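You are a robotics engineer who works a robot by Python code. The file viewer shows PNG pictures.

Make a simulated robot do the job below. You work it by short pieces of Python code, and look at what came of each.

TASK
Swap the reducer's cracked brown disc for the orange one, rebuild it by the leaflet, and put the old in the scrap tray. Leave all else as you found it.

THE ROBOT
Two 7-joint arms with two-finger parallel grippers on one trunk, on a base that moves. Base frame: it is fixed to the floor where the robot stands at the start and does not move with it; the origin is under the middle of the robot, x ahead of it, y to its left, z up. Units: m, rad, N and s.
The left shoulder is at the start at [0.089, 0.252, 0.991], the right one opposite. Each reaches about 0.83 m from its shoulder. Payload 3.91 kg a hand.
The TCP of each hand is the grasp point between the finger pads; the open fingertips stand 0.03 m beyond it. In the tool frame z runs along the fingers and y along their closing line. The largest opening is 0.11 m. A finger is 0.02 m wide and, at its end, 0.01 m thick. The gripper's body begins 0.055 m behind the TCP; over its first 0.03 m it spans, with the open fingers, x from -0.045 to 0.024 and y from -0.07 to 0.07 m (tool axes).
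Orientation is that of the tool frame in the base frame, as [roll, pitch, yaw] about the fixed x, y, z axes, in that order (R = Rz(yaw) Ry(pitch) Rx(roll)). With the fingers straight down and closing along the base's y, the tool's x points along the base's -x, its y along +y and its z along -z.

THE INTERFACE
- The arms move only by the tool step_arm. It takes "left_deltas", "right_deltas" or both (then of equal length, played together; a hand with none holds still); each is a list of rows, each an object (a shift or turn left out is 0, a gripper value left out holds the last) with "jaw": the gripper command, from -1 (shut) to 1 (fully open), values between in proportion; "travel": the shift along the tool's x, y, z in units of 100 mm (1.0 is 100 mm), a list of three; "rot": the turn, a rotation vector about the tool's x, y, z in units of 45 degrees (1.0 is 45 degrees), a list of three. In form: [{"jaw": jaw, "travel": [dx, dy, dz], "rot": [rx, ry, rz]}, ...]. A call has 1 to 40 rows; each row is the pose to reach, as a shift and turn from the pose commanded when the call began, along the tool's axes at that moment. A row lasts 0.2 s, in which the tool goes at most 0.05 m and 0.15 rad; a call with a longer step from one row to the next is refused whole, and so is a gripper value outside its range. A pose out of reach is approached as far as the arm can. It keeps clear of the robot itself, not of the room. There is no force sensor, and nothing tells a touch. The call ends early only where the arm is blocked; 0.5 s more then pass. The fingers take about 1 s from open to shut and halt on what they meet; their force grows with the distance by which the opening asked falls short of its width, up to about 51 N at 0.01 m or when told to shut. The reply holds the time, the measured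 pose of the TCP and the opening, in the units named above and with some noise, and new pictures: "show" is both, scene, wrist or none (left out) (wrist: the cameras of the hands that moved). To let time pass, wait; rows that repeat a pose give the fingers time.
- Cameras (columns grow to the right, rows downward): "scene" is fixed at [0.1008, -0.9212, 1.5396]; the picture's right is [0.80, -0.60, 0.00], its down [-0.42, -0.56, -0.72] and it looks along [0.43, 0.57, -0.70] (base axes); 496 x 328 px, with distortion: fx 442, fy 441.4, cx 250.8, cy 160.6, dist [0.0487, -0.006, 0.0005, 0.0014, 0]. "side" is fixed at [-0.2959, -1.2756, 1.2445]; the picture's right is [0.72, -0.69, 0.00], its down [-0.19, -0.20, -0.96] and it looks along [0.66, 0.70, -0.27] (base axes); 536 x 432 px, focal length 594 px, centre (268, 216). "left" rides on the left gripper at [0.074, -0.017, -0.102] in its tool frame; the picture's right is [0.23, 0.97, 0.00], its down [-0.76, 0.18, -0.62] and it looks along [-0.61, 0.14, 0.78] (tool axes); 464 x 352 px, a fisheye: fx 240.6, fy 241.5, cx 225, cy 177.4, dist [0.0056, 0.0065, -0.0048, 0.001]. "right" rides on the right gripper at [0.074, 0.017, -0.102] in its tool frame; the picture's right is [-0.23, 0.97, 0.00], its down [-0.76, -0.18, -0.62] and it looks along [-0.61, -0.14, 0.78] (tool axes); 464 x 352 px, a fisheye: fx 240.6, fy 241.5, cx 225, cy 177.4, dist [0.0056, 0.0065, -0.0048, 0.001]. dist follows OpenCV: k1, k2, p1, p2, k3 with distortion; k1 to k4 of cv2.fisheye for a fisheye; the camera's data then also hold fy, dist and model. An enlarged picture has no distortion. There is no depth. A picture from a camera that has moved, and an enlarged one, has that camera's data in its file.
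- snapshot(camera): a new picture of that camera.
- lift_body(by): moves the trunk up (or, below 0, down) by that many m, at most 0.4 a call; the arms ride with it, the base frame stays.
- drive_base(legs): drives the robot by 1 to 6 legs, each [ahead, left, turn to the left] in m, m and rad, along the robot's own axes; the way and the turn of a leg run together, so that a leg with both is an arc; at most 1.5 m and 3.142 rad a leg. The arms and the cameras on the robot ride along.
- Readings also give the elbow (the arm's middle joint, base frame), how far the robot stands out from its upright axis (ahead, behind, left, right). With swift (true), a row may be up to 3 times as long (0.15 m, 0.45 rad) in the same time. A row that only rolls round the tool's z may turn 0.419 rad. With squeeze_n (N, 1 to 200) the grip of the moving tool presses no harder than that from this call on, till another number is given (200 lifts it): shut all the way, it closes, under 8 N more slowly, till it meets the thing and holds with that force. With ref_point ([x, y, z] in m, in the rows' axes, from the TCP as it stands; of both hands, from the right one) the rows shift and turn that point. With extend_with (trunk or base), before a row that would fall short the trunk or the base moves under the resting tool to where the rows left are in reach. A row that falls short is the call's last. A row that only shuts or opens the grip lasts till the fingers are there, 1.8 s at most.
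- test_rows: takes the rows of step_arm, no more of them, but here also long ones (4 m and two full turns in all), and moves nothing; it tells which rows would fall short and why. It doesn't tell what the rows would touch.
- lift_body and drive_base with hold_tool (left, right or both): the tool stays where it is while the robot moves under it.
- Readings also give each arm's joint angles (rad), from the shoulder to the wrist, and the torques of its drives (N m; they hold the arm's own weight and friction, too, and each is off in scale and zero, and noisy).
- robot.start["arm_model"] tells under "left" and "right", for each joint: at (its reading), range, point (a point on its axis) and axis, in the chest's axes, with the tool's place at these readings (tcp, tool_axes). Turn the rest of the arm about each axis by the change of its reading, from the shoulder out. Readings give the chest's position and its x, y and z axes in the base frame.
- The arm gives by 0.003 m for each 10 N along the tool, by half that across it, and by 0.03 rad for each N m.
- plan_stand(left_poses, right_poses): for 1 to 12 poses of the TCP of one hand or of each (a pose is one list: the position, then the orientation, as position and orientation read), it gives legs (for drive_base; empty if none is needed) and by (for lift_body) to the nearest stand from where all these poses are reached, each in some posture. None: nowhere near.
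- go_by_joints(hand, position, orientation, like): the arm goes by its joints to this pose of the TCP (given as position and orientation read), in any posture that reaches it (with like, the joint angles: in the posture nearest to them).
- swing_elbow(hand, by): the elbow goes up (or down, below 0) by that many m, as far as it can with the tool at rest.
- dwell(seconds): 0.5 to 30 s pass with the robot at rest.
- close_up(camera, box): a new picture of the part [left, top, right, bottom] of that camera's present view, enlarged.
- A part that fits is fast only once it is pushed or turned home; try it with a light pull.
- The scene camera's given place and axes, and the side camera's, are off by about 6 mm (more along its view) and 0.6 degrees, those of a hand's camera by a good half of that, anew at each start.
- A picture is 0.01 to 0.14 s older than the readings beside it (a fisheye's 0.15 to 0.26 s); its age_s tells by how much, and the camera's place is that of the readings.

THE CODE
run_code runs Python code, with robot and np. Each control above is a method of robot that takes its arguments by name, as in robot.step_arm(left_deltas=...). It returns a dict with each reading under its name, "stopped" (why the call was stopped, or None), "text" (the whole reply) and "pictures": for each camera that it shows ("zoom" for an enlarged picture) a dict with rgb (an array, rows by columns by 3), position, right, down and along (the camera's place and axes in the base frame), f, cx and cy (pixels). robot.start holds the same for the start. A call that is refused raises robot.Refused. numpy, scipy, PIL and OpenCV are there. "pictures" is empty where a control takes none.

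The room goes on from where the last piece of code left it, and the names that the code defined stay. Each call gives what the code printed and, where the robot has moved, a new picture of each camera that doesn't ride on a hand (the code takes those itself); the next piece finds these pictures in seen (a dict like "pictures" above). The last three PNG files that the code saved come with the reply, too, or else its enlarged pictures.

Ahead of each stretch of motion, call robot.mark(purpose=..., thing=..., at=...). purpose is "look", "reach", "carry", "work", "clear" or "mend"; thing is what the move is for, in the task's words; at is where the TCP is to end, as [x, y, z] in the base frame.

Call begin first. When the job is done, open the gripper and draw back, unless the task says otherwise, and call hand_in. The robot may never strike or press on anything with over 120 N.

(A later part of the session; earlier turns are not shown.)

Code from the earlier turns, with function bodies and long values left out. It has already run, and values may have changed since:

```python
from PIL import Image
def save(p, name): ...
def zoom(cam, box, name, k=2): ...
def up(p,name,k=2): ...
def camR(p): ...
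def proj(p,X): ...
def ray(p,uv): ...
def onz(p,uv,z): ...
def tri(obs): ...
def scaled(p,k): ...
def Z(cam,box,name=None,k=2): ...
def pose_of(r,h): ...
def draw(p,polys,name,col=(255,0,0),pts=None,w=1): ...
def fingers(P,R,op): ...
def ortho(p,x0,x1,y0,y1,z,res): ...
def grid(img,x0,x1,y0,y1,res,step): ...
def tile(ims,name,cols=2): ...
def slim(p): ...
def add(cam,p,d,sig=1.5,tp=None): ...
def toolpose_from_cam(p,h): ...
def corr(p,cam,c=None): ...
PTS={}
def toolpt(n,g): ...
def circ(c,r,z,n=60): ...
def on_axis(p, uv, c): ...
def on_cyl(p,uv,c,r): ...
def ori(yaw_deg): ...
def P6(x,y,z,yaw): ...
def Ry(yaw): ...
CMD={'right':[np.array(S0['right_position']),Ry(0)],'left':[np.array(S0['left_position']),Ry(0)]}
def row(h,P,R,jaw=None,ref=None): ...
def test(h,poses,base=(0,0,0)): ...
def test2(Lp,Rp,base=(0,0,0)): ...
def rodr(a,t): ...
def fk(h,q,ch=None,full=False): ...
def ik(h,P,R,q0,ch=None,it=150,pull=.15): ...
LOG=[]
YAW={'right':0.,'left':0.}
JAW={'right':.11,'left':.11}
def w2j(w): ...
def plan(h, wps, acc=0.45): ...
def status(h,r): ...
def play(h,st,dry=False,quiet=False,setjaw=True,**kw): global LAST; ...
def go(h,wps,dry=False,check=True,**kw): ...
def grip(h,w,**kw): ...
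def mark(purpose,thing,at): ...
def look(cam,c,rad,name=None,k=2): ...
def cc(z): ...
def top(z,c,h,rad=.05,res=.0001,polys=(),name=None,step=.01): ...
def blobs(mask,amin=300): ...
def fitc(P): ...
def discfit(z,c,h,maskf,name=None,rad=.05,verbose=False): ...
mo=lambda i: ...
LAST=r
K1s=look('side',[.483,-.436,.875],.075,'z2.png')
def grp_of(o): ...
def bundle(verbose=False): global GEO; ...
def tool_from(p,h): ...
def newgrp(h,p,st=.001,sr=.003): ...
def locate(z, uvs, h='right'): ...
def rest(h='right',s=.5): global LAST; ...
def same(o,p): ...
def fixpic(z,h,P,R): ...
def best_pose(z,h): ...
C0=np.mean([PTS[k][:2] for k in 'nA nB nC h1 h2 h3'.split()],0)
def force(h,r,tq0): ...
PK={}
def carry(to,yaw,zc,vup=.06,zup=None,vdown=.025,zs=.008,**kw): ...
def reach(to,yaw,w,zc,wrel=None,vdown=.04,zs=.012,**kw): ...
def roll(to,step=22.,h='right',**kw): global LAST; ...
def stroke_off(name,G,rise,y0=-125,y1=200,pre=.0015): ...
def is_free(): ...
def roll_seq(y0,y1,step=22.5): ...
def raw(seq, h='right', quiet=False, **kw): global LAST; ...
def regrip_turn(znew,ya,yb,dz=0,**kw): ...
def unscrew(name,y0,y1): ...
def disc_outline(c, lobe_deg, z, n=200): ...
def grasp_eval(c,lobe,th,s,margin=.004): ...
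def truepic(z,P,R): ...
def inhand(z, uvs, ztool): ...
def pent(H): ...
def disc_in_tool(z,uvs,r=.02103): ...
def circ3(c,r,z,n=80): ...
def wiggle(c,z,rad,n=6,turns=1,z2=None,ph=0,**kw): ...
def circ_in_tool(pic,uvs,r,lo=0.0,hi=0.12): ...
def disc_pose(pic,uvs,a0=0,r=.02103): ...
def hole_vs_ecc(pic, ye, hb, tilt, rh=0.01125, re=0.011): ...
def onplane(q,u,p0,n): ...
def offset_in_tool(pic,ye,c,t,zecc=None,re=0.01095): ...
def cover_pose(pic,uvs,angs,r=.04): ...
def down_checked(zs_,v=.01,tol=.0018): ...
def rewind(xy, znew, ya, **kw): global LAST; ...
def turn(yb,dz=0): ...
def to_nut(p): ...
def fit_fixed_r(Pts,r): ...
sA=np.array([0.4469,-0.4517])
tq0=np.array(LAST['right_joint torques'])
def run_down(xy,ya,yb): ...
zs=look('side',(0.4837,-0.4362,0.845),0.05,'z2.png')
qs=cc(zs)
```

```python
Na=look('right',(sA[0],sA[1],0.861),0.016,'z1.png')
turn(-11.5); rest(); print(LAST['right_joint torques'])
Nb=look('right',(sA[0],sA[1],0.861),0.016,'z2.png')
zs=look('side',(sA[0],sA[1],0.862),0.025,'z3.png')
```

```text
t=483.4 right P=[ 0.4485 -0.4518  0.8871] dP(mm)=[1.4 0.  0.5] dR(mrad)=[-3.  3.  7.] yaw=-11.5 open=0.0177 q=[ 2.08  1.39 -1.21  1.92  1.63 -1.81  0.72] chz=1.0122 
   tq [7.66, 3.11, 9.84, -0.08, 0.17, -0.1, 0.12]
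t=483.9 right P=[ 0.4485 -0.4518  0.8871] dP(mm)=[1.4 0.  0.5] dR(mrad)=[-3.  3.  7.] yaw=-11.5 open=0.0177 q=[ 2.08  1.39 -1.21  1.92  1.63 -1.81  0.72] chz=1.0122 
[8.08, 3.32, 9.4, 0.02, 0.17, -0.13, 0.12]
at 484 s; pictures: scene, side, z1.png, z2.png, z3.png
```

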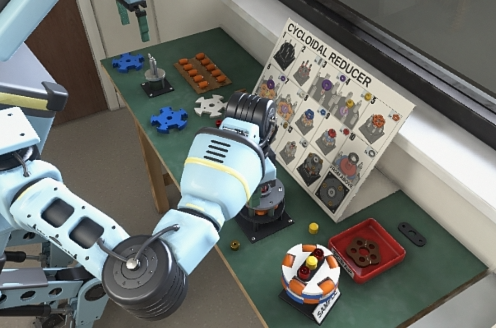

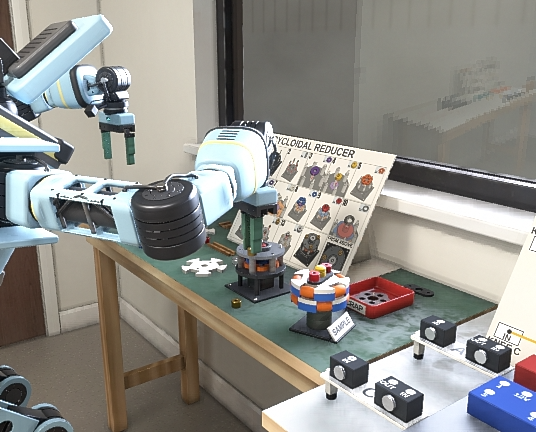

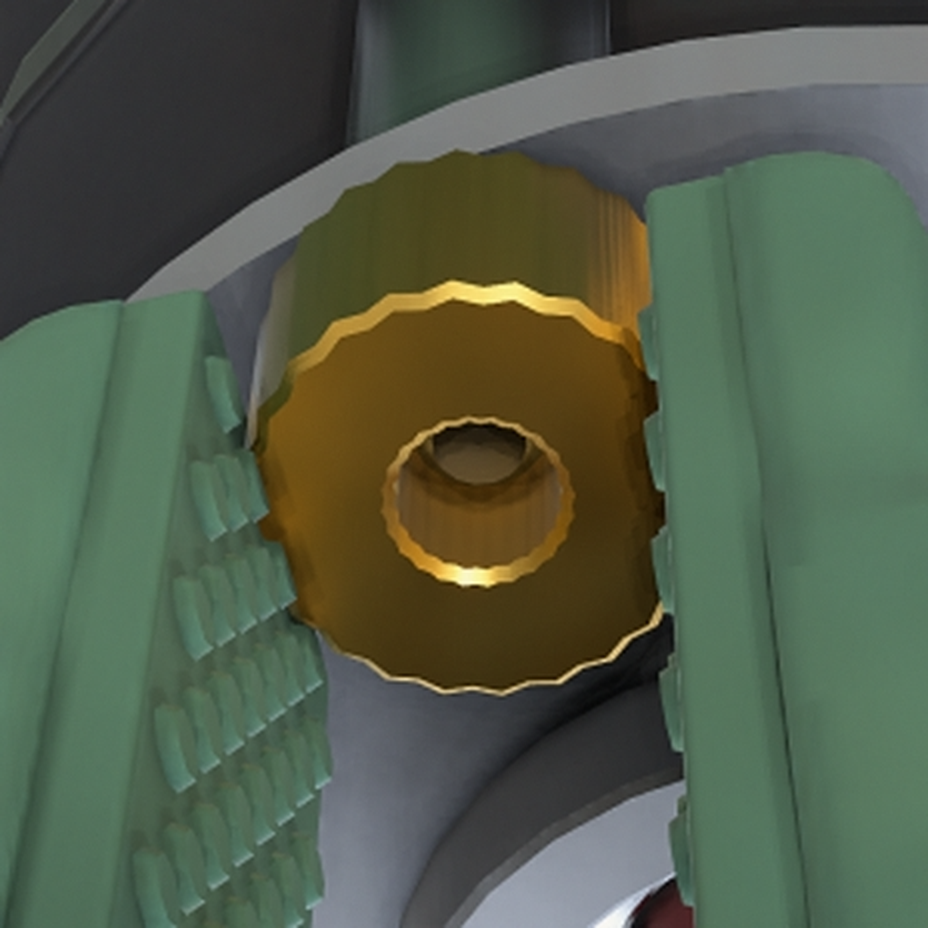

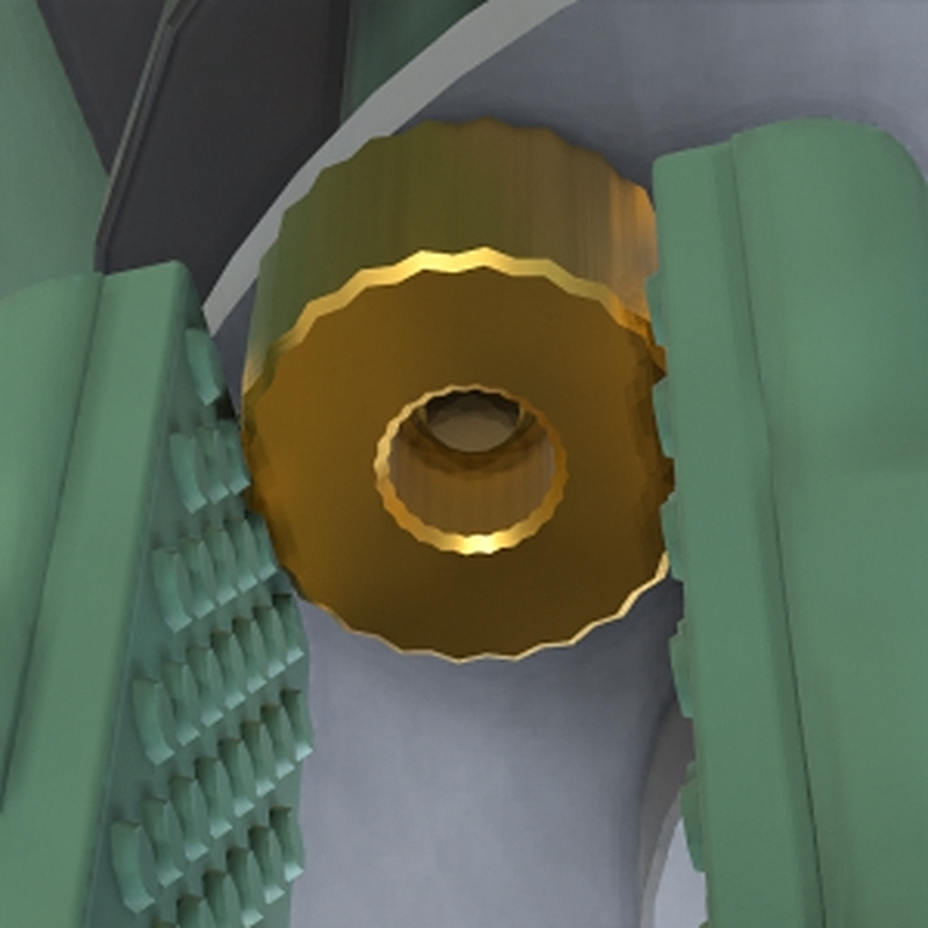

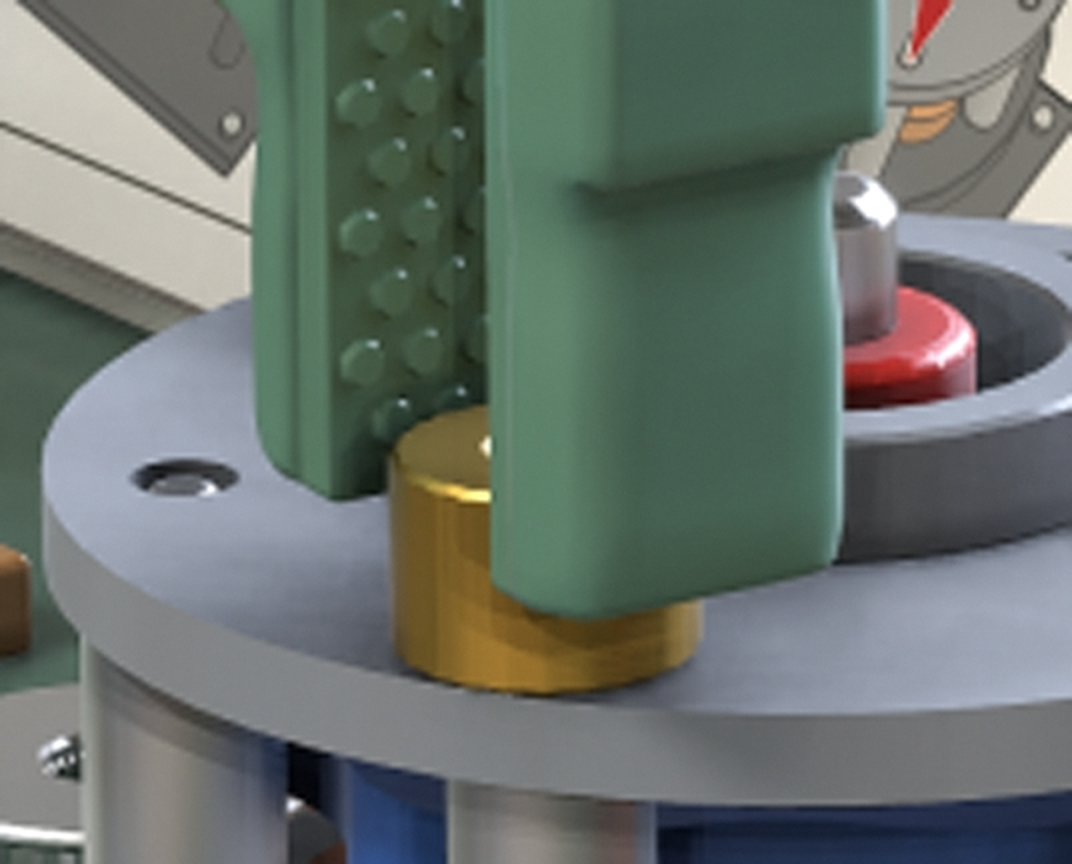

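```python
N5=to_nut((0.3903,-0.4683,0.7985))
```

```text
Traceback (most recent call last):
  File "code161", line 2, in <module>
    N5=to_nut((0.3903,-0.4683,0.7985))
  File "code152", line 7, in to_nut
    go('right',[dict(z=0.894,v=.06,r=.002),dict(z=0.910,v=.15,r=.007),dict(p=(p[0],p[1],0.905),yaw=180,w=0.031,r=.015),dict(z=0.812,v=.14,r=.002),dict(z=p[2],v=.04)])
    ~~^^^^^^^^^^^^^^^^^^^^^^^^^^^^^^^^^^^^^^^^^^^^^^^^^^^^^^^^^^^^^^^^^^^^^^^^^^^^^^^^^^^^^^^^^^^^^^^^^^^^^^^^^^^^^^^^^^^^^^^^^^^^^^^^^^^^^^^^^^^^^^^^^^^^^^^^^^^^^^^^
  File "code22", line 52, in go
    if 'every row is in reach' not in t: raise RuntimeError(t)
                                         ^^^^^^^^^^^^^^^^^^^^^
RuntimeError: right hand would fall short: row 26, 27, 28, 29, 30, 31, 32, 33 (row 26: joint 7 at its end (1 is at the shoulder); short by 0.001 m and 0.838 rad; another posture of the arm reaches the last pose; with extend_with the robot looks for a place from which the rows are in reach)
at 484 s; pictures: scene, side
```

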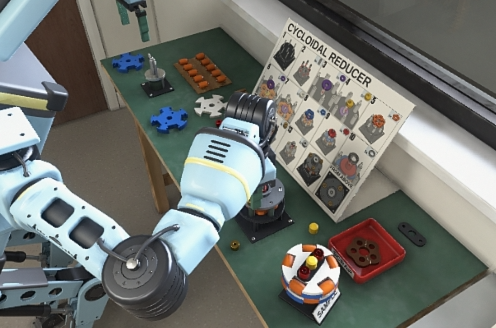

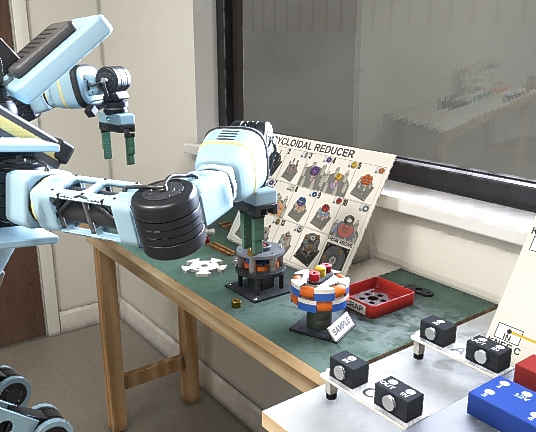

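```python
def row2(h,s,jaw=None):
    r=row(h,s[:3],Ry(s[3]),jaw); r['rot']=[0.,0.,float(-(s[3]-YAW[h])/45)]; return r
print(row('right',CMD['right'][0]+[0.01,0,0],Ry(YAW['right']+20)),row2('right',np.r_[CMD['right'][0]+[0.01,0,0],YAW['right']+20,0.03]))
def play(h,st,dry=False,quiet=False,setjaw=True,**kw):
    global LAST
    for k in range(0,len(st),40):
        part=st[k:k+40]
        rows=[row2(h,s,w2j(s[4]) if setjaw else None) for s in part]
        if dry: print('dry',len(st),robot.test_rows(**{h+'_deltas':rows})['text']); return
        r=robot.step_arm(**{h+'_deltas':rows},**kw); LAST=r; LOG.append({k:v for k,v in r.items() if k!='pictures'})
        s=part[-1]; CMD[h]=[s[:3].copy(),Ry(s[3])]; YAW[h]=s[3]; JAW[h]=s[4]
        if not quiet or r['stopped']: status(h,r)
        if r['stopped']: print(r['text']); raise RuntimeError('stopped')
    return r
def go(h,wps,dry=False,check=True,**kw):
    st=plan(h,wps)
    if check and not dry:
        t=robot.test_rows(**{h+'_deltas':[row2(h,s) for s in st[:40]]})['text']
        if 'every row is in reach' not in t: raise RuntimeError(t)
    return play(h,st,dry,**kw)
p=(0.3903,-0.4683,0.7985)
mark('reach','nut',p)
go('right',[dict(z=0.894,v=.06,r=.002),dict(z=0.910,v=.15,r=.007),dict(p=(p[0],p[1],0.905),yaw=180,w=0.031,r=.015),dict(z=0.812,v=.14,r=.002),dict(z=p[2],v=.04)])
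rest()
N5=look('right',(p[0],p[1],0.772),0.03,'z1.png')
```

```text
{'travel': [-0.09799247046208305, 0.01993679344171974, 0.0], 'rot': [0.0, 0.0, -0.4444444444444446]} {'travel': [-0.09799247046208305, 0.01993679344171974, 0.0], 'rot': [0.0, 0.0, -0.4444444444444444]}
t=491.4 right P=[ 0.3905 -0.4682  0.7985] dP(mm)=[0.2 0.1 0. ] dR(mrad)=[1. 0. 1.] yaw=180.0 open=0.0305 q=[ 1.78  1.61 -1.2   2.1   1.56 -1.52 -2.66] chz=1.0081 
t=491.9 right P=[ 0.3904 -0.4683  0.7988] dP(mm)=[0.1 0.  0.3] dR(mrad)=[ 1. -2.  1.] yaw=180.0 open=0.0305 q=[ 1.78  1.61 -1.2   2.1   1.56 -1.52 -2.66] chz=1.0081
at 492 s; pictures: scene, side, z1.png
```

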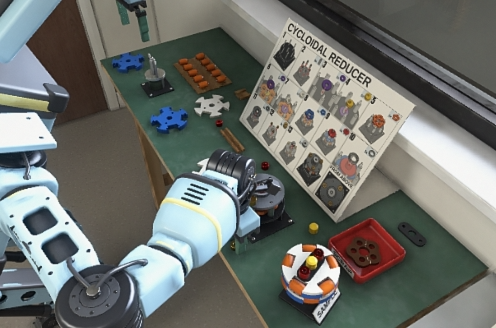

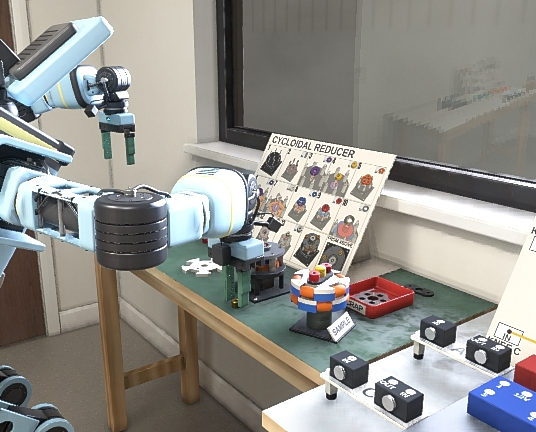

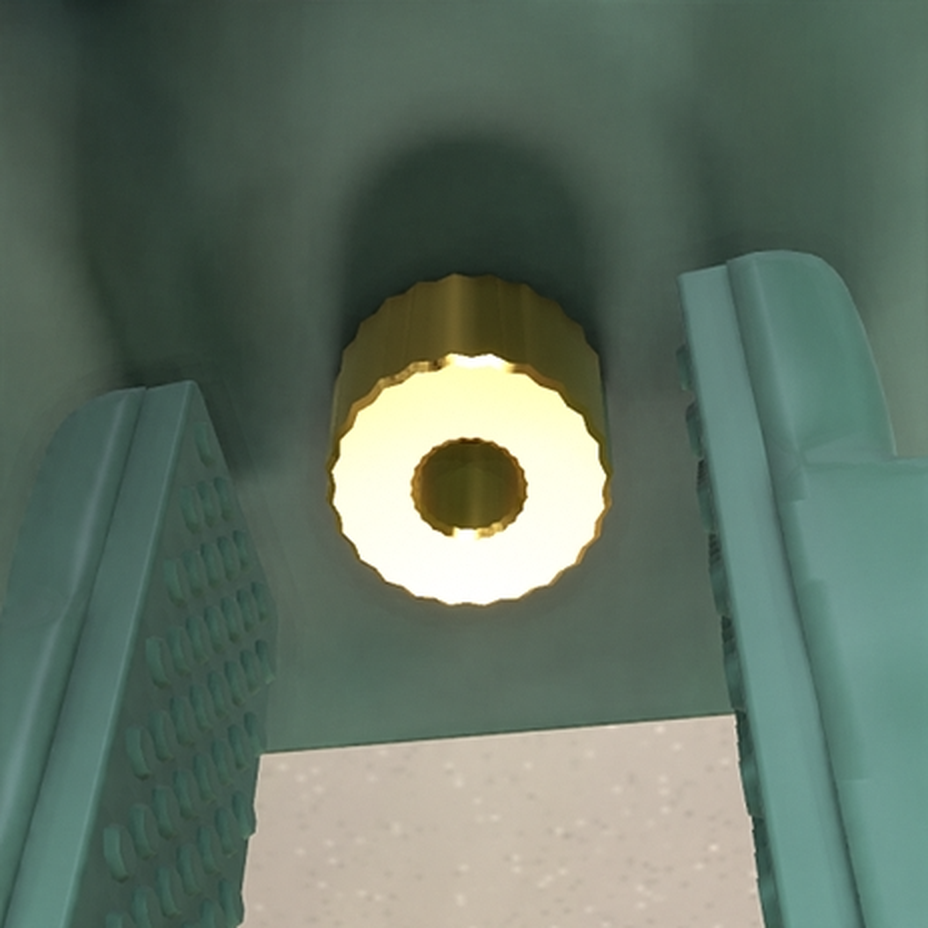

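```python
cn=inhand(N5,[(469,489)],0.025)[0]; print(cn)
assert np.linalg.norm(cn)<0.001
grip('right',0.0,squeeze_n=35)
assert 0.015<LAST['right_opening']<0.020
sC=np.array([0.5156,-0.4603])
mark('carry','nut',(sC[0],sC[1],0.8905))
go('right',[dict(z=0.809,v=.04,r=.002),dict(z=0.913,v=.14,r=.012),dict(p=(sC[0],sC[1],0.913),yaw=186,r=.008,v=.14),dict(z=0.8965,v=.04)])
rest(); tq0=np.array(LAST['right_joint torques'])
N6=look('right',(0.495,-0.445,0.86),0.06,'z1.png')
zs=look('side',(sC[0],sC[1],0.862),0.025,'z2.png')
```

```text
[0.0005 0.0003]
t=492.7 right P=[ 0.3904 -0.4683  0.7988] dP(mm)=[0.1 0.  0.3] dR(mrad)=[ 1. -2.  1.] yaw=180.0 open=0.0174 q=[ 1.78  1.61 -1.2   2.1   1.56 -1.52 -2.66] chz=1.0081 
t=495.5 right P=[ 0.5157 -0.4605  0.896 ] dP(mm)=[ 0.1 -0.2 -0.5] dR(mrad)=[-1.  1. -2.] yaw=186.0 open=0.0174 q=[ 2.06  1.19 -1.13  1.62  1.54 -1.89 -2.83] chz=1.0095 
t=496.0 right P=[ 0.5156 -0.4604  0.8961] dP(mm)=[ 0.  -0.1 -0.4] dR(mrad)=[-1.  1. -2.] yaw=186.0 open=0.0174 q=[ 2.06  1.19 -1.13  1.63  1.54 -1.89 -2.83] chz=1.0095
at 496 s; pictures: scene, side, z1.png, z2.png
```

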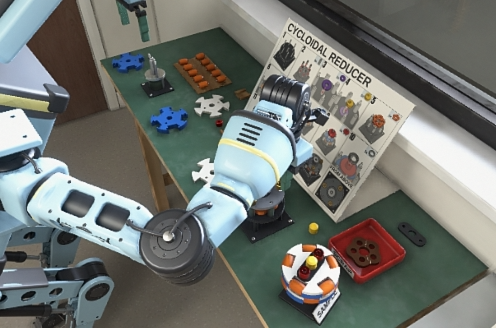

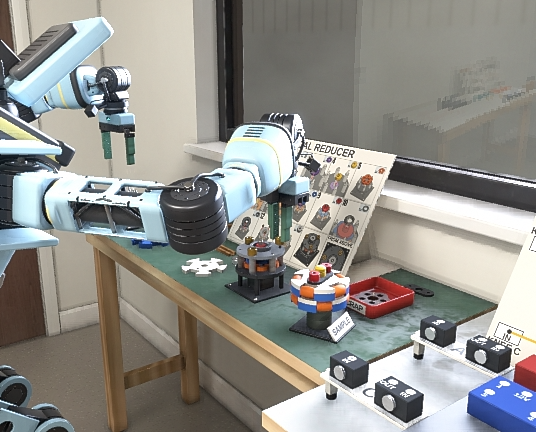

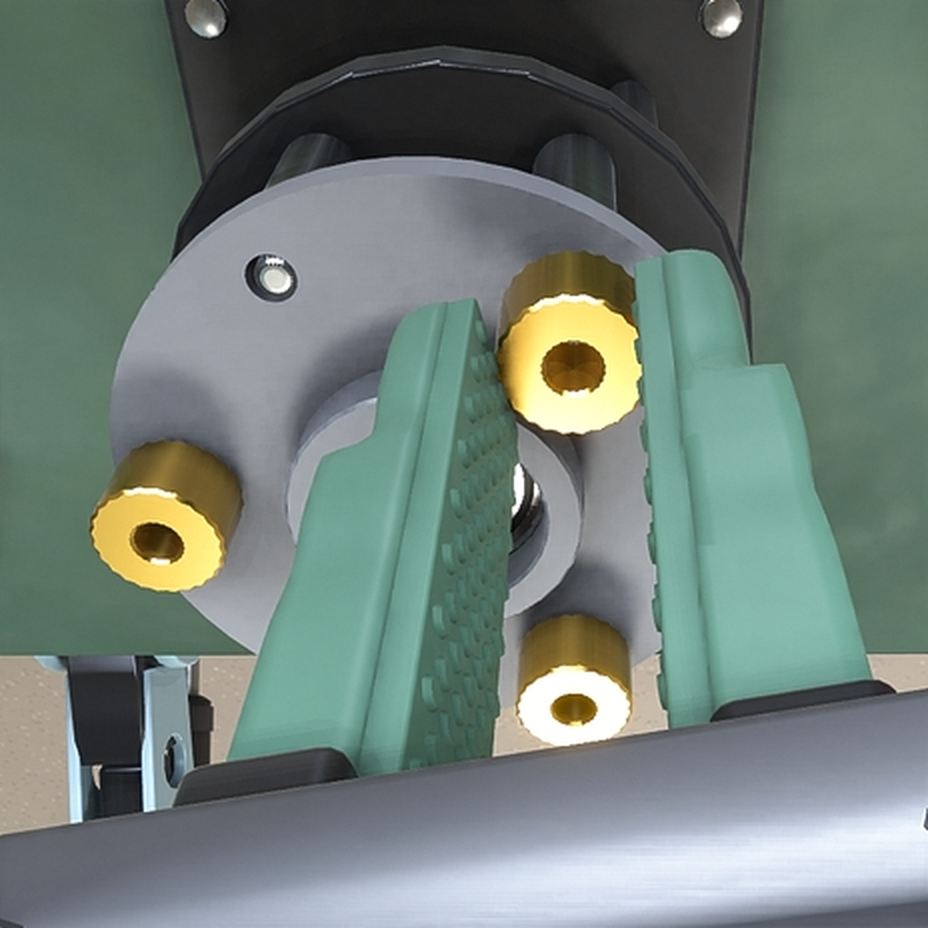

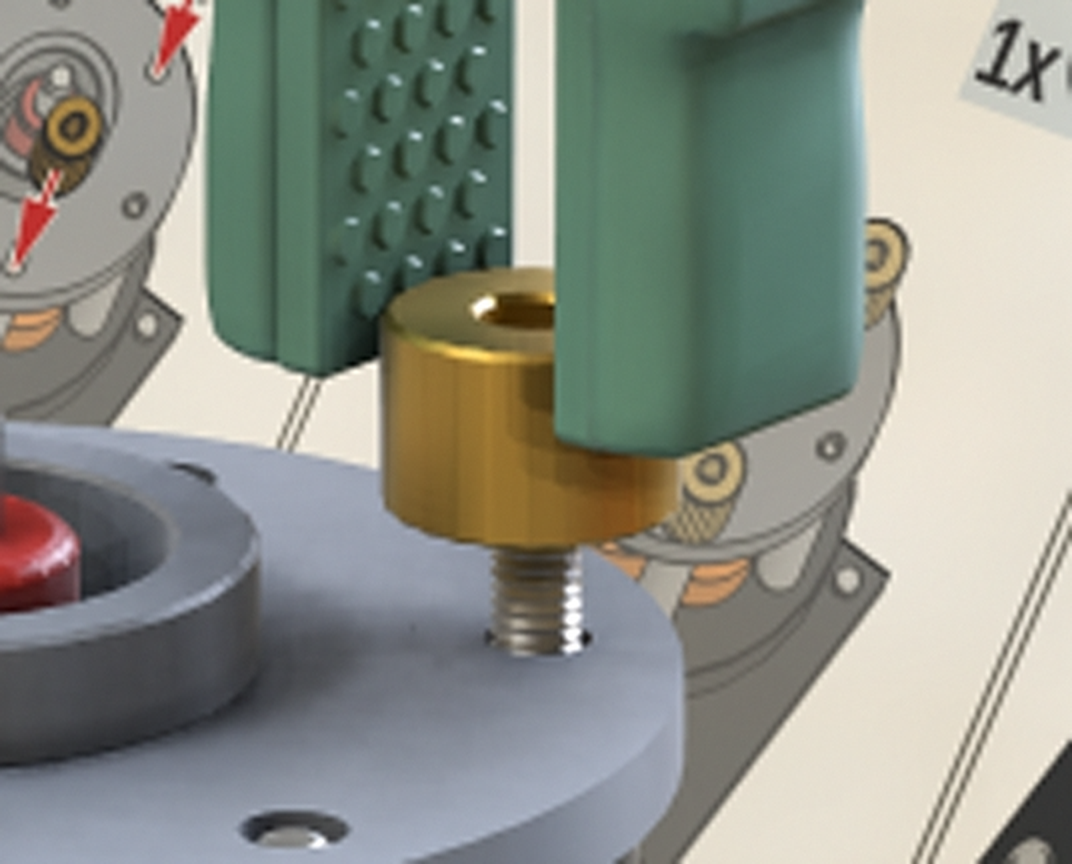

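```python
P,R=locate(N6,dict(p2=(273,278),nB=(157,543),nA=(574,709)))
cn=np.r_[inhand(N6,[(573,368)],0.025)[0],0.025]; d=(P+R@(cn+[0,0,0.013]))[:2]-PTS['pC'][:2]; print(cn,d*1000, d@[0.72,-0.69]*1000)
if np.linalg.norm(d)<0.0012:
    p=CMD['right'][0][:2]-0.7*d
    go('right',[dict(p=(p[0],p[1],0.8952),v=.008,r=.0005),dict(z=0.8888,v=.01)])
    rest(); print(force('right',LAST,tq0))
    zs=look('side',(sC[0],sC[1],0.862),0.025,'z2.png')
```

```text
locate: P [ 0.5146 -0.4606  0.8959] rot [-1.5  3.4  0.1] rms px 0.8 cmd [ 0.5156 -0.4603  0.8965]
[0.0007 0.0001 0.025 ] [-0.4644 -0.4025] -0.05664252381046567
t=497.3 right P=[ 0.5152 -0.4599  0.8913] dP(mm)=[-0.7  0.1  2.5] dR(mrad)=[-3. -0. -2.] yaw=186.0 open=0.0174 q=[ 2.05  1.19 -1.13  1.63  1.53 -1.88 -2.83] chz=1.0095 
t=497.8 right P=[ 0.5152 -0.4599  0.8913] dP(mm)=[-0.7  0.1  2.5] dR(mrad)=[-3. -0. -2.] yaw=186.0 open=0.0174 q=[ 2.05  1.19 -1.13  1.63  1.53 -1.88 -2.83] chz=1.0095 
(array([-0.5,  1. , -4.4]), array([-1.55, -0.42, -1.92,  0.23,  0.23,  0.1 ,  0.01]))
at 498 s; pictures: scene, side, z2.png
```

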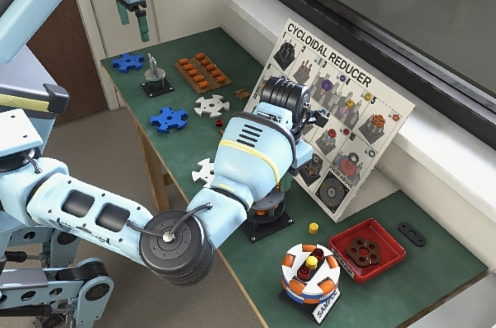

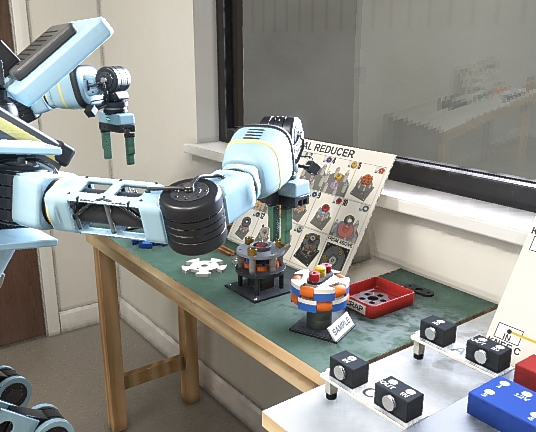

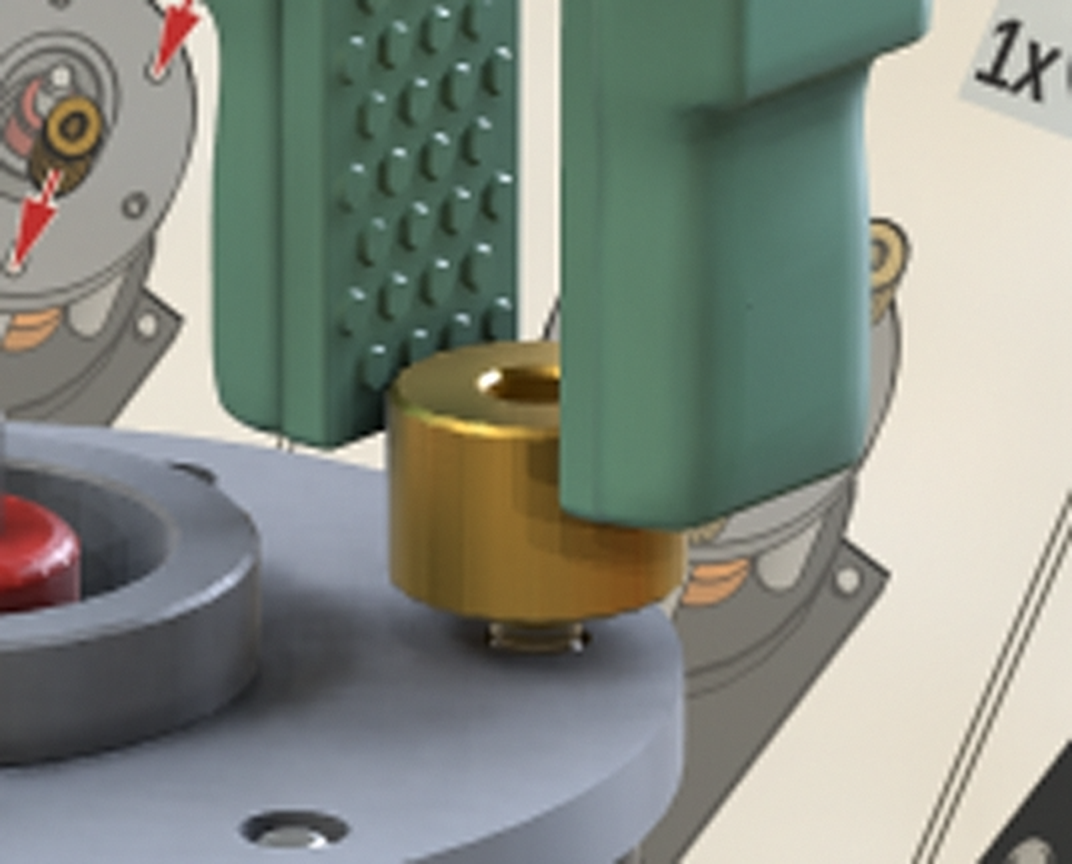

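```python
mark('work','nut',(sC[0],sC[1],0.8863))
turn(-135); print(force('right',LAST,tq0))
zs=look('side',(sC[0],sC[1],0.862),0.025,'z2.png')
```

```text
t=501.4 right P=[ 0.5156 -0.4604  0.8901] dP(mm)=[-0.3 -0.4  1.3] dR(mrad)=[ 0. -1. -2.] yaw=-135.0 open=0.0174 q=[ 2.03  1.19 -1.09  1.63  1.52 -1.89  2.78] chz=1.0066 
   tq [8.96, 3.91, 8.47, 1.15, 0.28, -0.16, -0.06]
(array([-2.1,  0.6, -3.3]), array([-1.63,  0.22, -1.28,  0.52,  0.16, -0.01,  0.01]))
at 501 s; pictures: scene, side, z2.png
```

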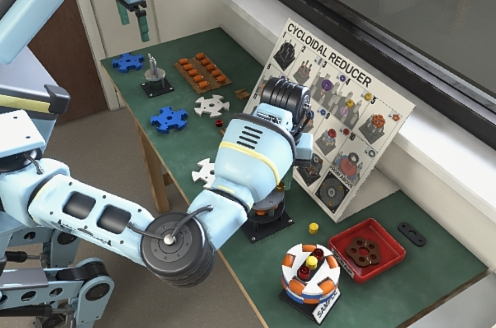

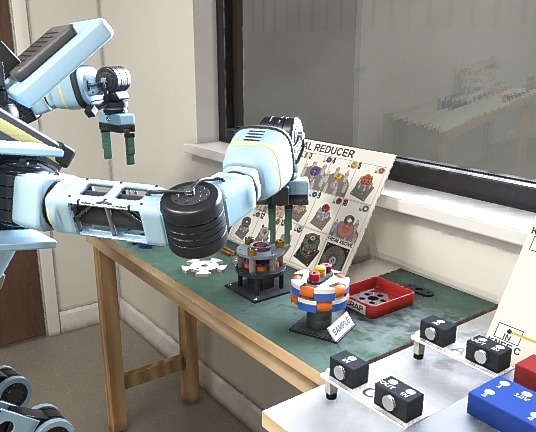

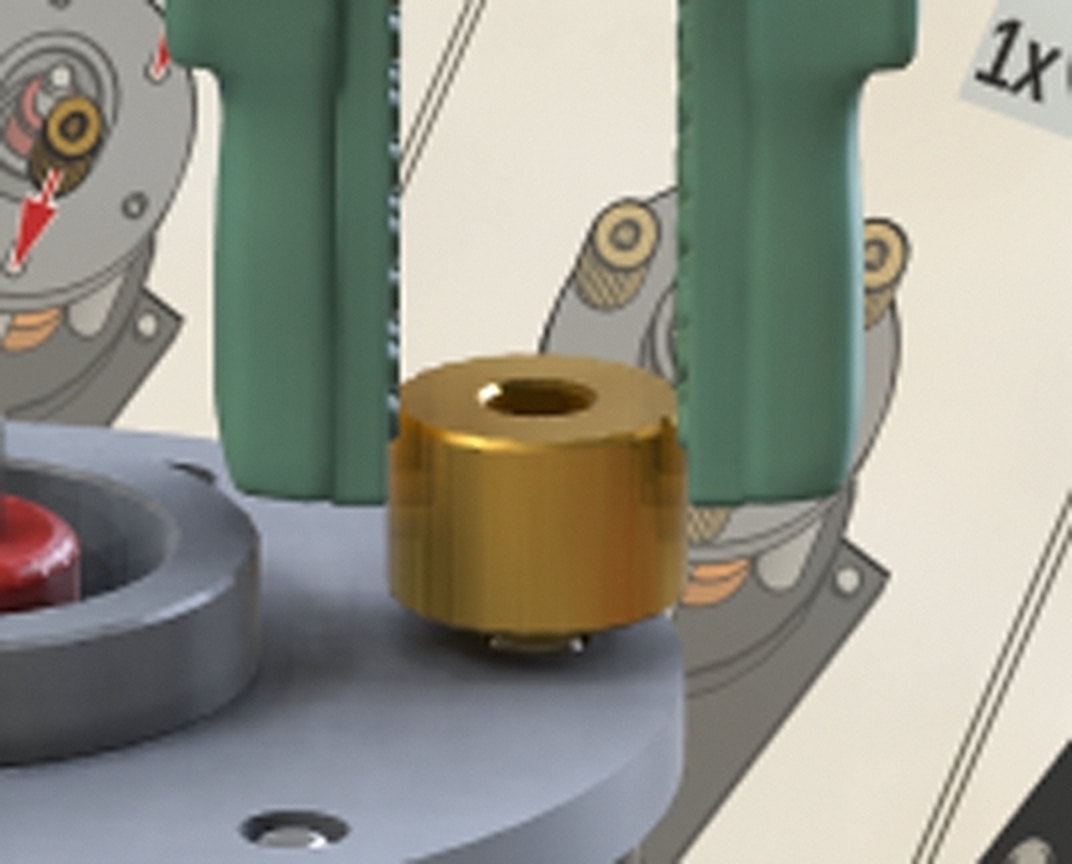

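```python
xy=(0.5159,-0.4602)
for zn in (0.8885,0.8878,0.8872):
    rewind(xy,zn,186); t7=turn(-135,dz=-0.0006)
    assert abs(t7+0.06)<0.15
rewind(xy,0.8866,186,squeeze_n=45)
t7=turn(-8); rest(); print(LAST['right_joint torques'])
zs=look('side',(sC[0],sC[1],0.862),0.025,'z2.png')
qs=cc(zs); print(proj(qs,[PTS['nC'],PTS['nC']+[0,0,0.001]]))
Image.fromarray(PK['pulley']['pic']['rgb']).save('z1.png') if 'pic' in PK['pulley'] else None
print({a:b for a,b in PK['pulley'].items() if a!='pic'})
```

```text
t=510.6 right P=[ 0.5159 -0.4605  0.8871] dP(mm)=[ 0.  -0.3 -0.8] dR(mrad)=[-0. -2. -5.] yaw=-135.0 open=0.0179 q=[ 2.    1.19 -1.07  1.63  1.52 -1.89  2.78] chz=1.0091 
   tq [10.1, 3.79, 9.83, 0.42, -0.01, -0.15, -0.07]
t=519.7 right P=[ 0.5157 -0.4596  0.8868] dP(mm)=[-0.2  0.6 -0.4] dR(mrad)=[2. 3. 3.] yaw=-135.0 open=0.0176 q=[ 1.98  1.18 -1.04  1.63  1.51 -1.9   2.77] chz=1.0096 
   tq [12.77, 4.98, 12.04, 0.95, -0.06, -0.11, -0.09]
t=528.9 right P=[ 0.515  -0.4599  0.8892] dP(mm)=[-0.9  0.3  2.6] dR(mrad)=[-3. -1. -2.] yaw=-135.0 open=0.0176 q=[ 1.98  1.18 -1.04  1.63  1.5  -1.9   2.78] chz=1.0084 
   tq [10.06, 4.68, 9.57, 1.04, 0.07, -0.08, -0.07]
t=536.2 right P=[ 0.5169 -0.4603  0.8867] dP(mm)=[ 1.  -0.1  0.1] dR(mrad)=[-2. -1.  4.] yaw=-8.0 open=0.0165 q=[ 2.03  1.19 -1.11  1.63  1.52 -1.88  0.55] chz=1.0084 
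   tq [10.14, 4.61, 9.98, 1.0, 0.26, -0.09, 0.1]
t=536.7 right P=[ 0.5169 -0.4603  0.8867] dP(mm)=[ 1.  -0.1  0.1] dR(mrad)=[-2. -1.  4.] yaw=-8.0 open=0.0165 q=[ 2.03  1.19 -1.11  1.63  1.52 -1.88  0.55] chz=1.0085 
[10.28, 4.43, 9.52, 0.71, 0.23, -0.22, 0.05]
[[539.4527 441.7869]
 [539.5016 426.8417]]
{'g': array([ 0.4839, -0.4365,  0.8922]), 'yaw': 0, 'p': array([ 0.548 , -0.292 ,  0.7972]), 'pyaw': 0}
at 537 s; pictures: scene, side, z2.png
```

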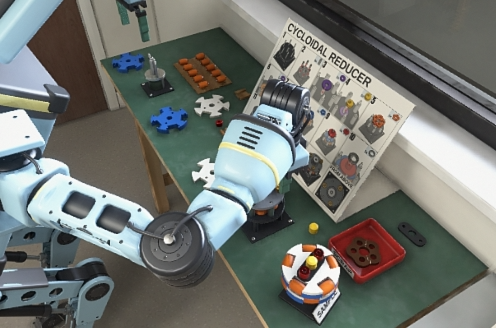

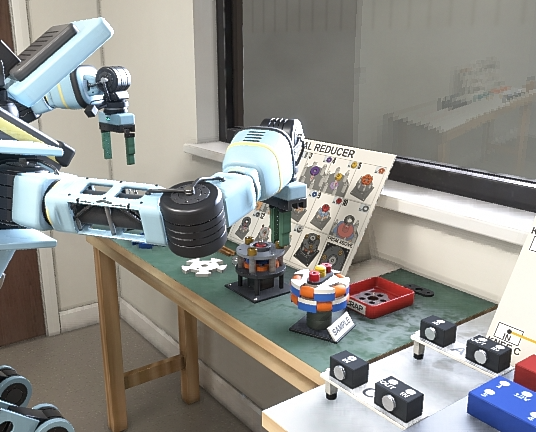

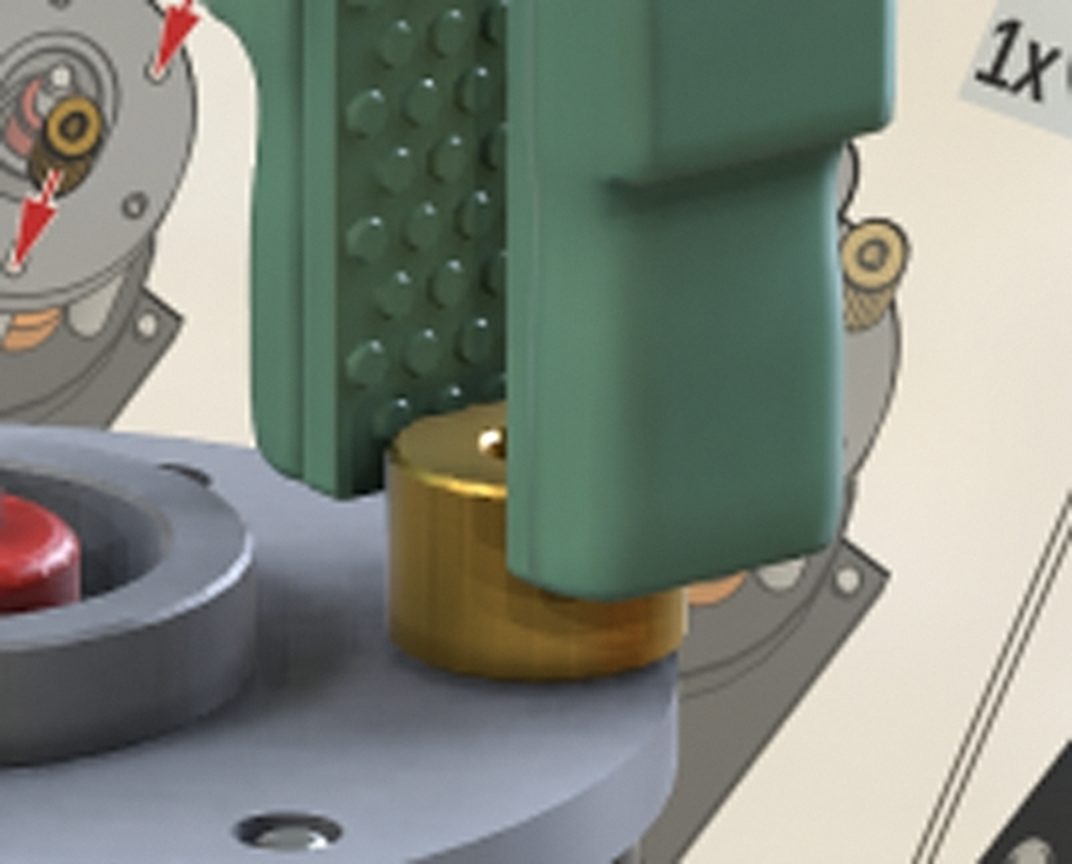

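```python
Na=look('right',(sC[0],sC[1],0.861),0.016,'z1.png')
raw([(0.8866,-11.5,0),(0.8866,-15,0)]); rest(); print(LAST['right_joint torques'])
Nb=look('right',(sC[0],sC[1],0.861),0.016,'z2.png')
Image.fromarray(K1s['rgb']).save('z3.png')
```

```text
t=537.4 right P=[ 0.5166 -0.4603  0.8867] dP(mm)=[ 0.7 -0.1  0.1] dR(mrad)=[-3. -1. 16.] yaw=-15.0 open=0.0168 q=[ 2.02  1.19 -1.1   1.63  1.52 -1.88  0.66] chz=1.0085 
   tq [9.84, 4.25, 9.84, 0.45, 0.17, -0.1, 0.33]
t=537.9 right P=[ 0.5166 -0.4603  0.8867] dP(mm)=[ 0.7 -0.1  0.1] dR(mrad)=[-1. -2. 14.] yaw=-15.0 open=0.0168 q=[ 2.02  1.19 -1.1   1.63  1.52 -1.88  0.66] chz=1.0085 
[10.64, 3.87, 9.34, 0.24, -0.03, -0.17, 0.28]
at 538 s; pictures: scene, side, z1.png, z2.png, z3.png
```

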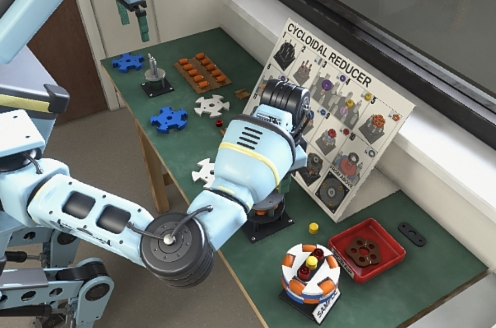

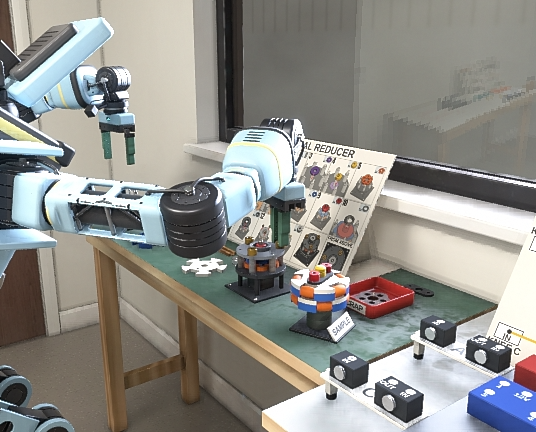

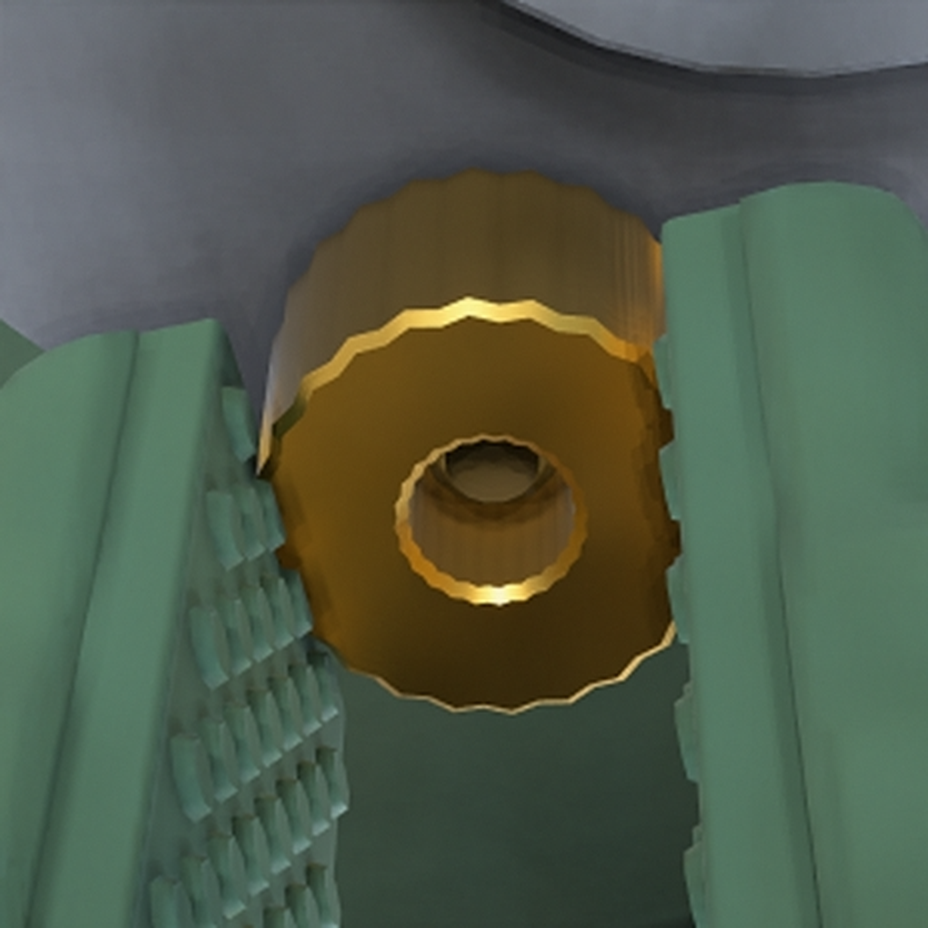

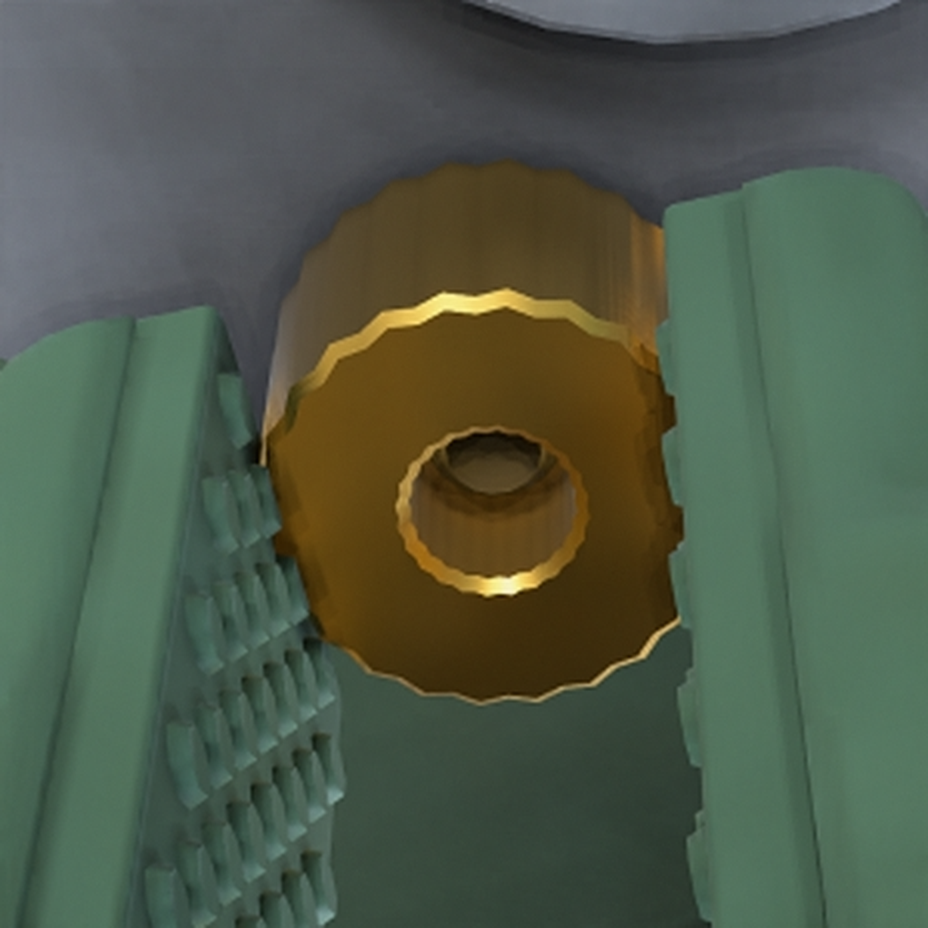

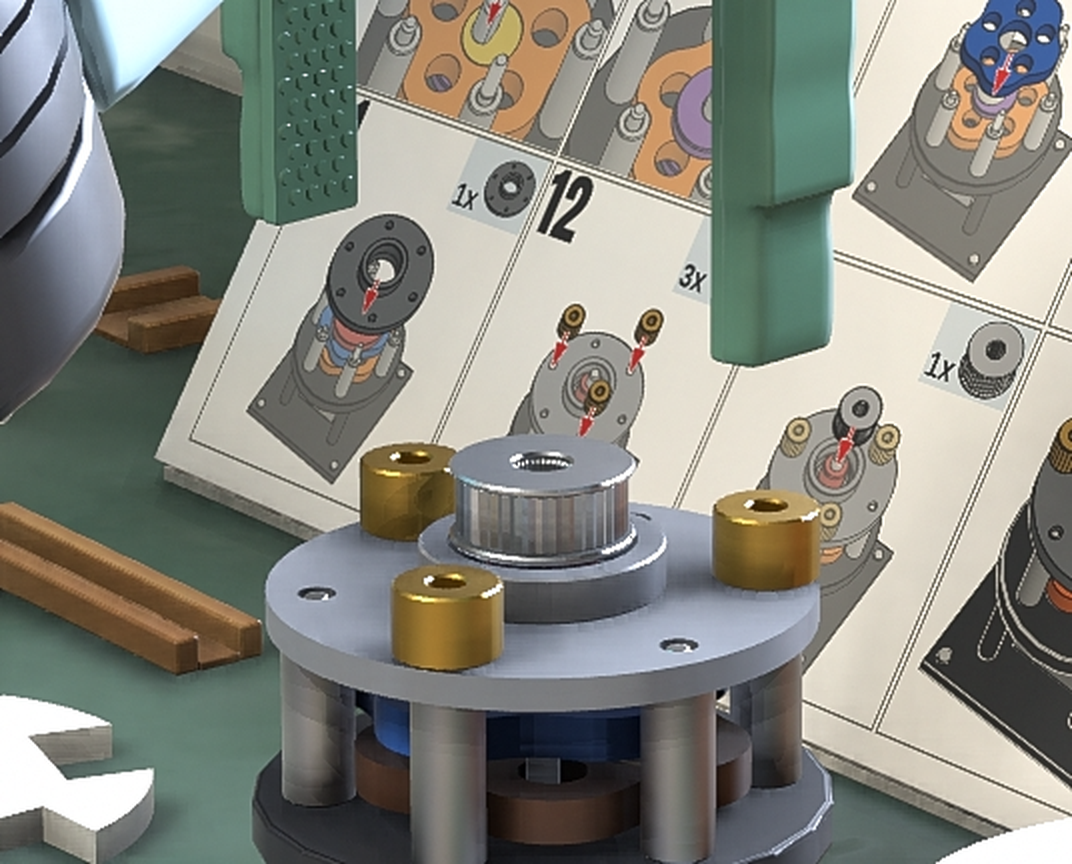

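```python
c=CMD['right'][0]
mark('clear','nut',(c[0],c[1],0.91))
play('right',[np.r_[c,YAW['right'],0.029]],quiet=True)
mark('reach','pulley',(0.548,-0.292,0.7972))
go('right',[dict(z=0.894,v=.06,r=.002),dict(z=0.912,v=.15,r=.008),dict(p=(0.548,-0.292,0.905),yaw=0,w=0.044,r=.02),dict(z=0.812,v=.14,r=.002),dict(z=0.7972,v=.04)])
rest()
K5=look('right',(0.548,-0.292,0.775),0.035,'z1.png')
zs=look('side',(0.4837,-0.4362,0.845),0.05,'z2.png')
zc=look('scene',(0.4837,-0.4362,0.85),0.055,'z3.png')
```

```text
t=541.4 right P=[ 0.5477 -0.2925  0.7962] dP(mm)=[-0.3 -0.5 -1. ] dR(mrad)=[4. 0. 1.] yaw=0.0 open=0.044 q=[ 2.04  0.9  -1.4   1.73  1.48 -1.63  0.81] chz=1.0114 
t=541.9 right P=[ 0.5476 -0.2925  0.7963] dP(mm)=[-0.4 -0.5 -0.9] dR(mrad)=[ 4. -2.  1.] yaw=0.0 open=0.044 q=[ 2.04  0.9  -1.4   1.73  1.48 -1.63  0.81] chz=1.0114
at 542 s; pictures: scene, side, z1.png, z2.png, z3.png
```

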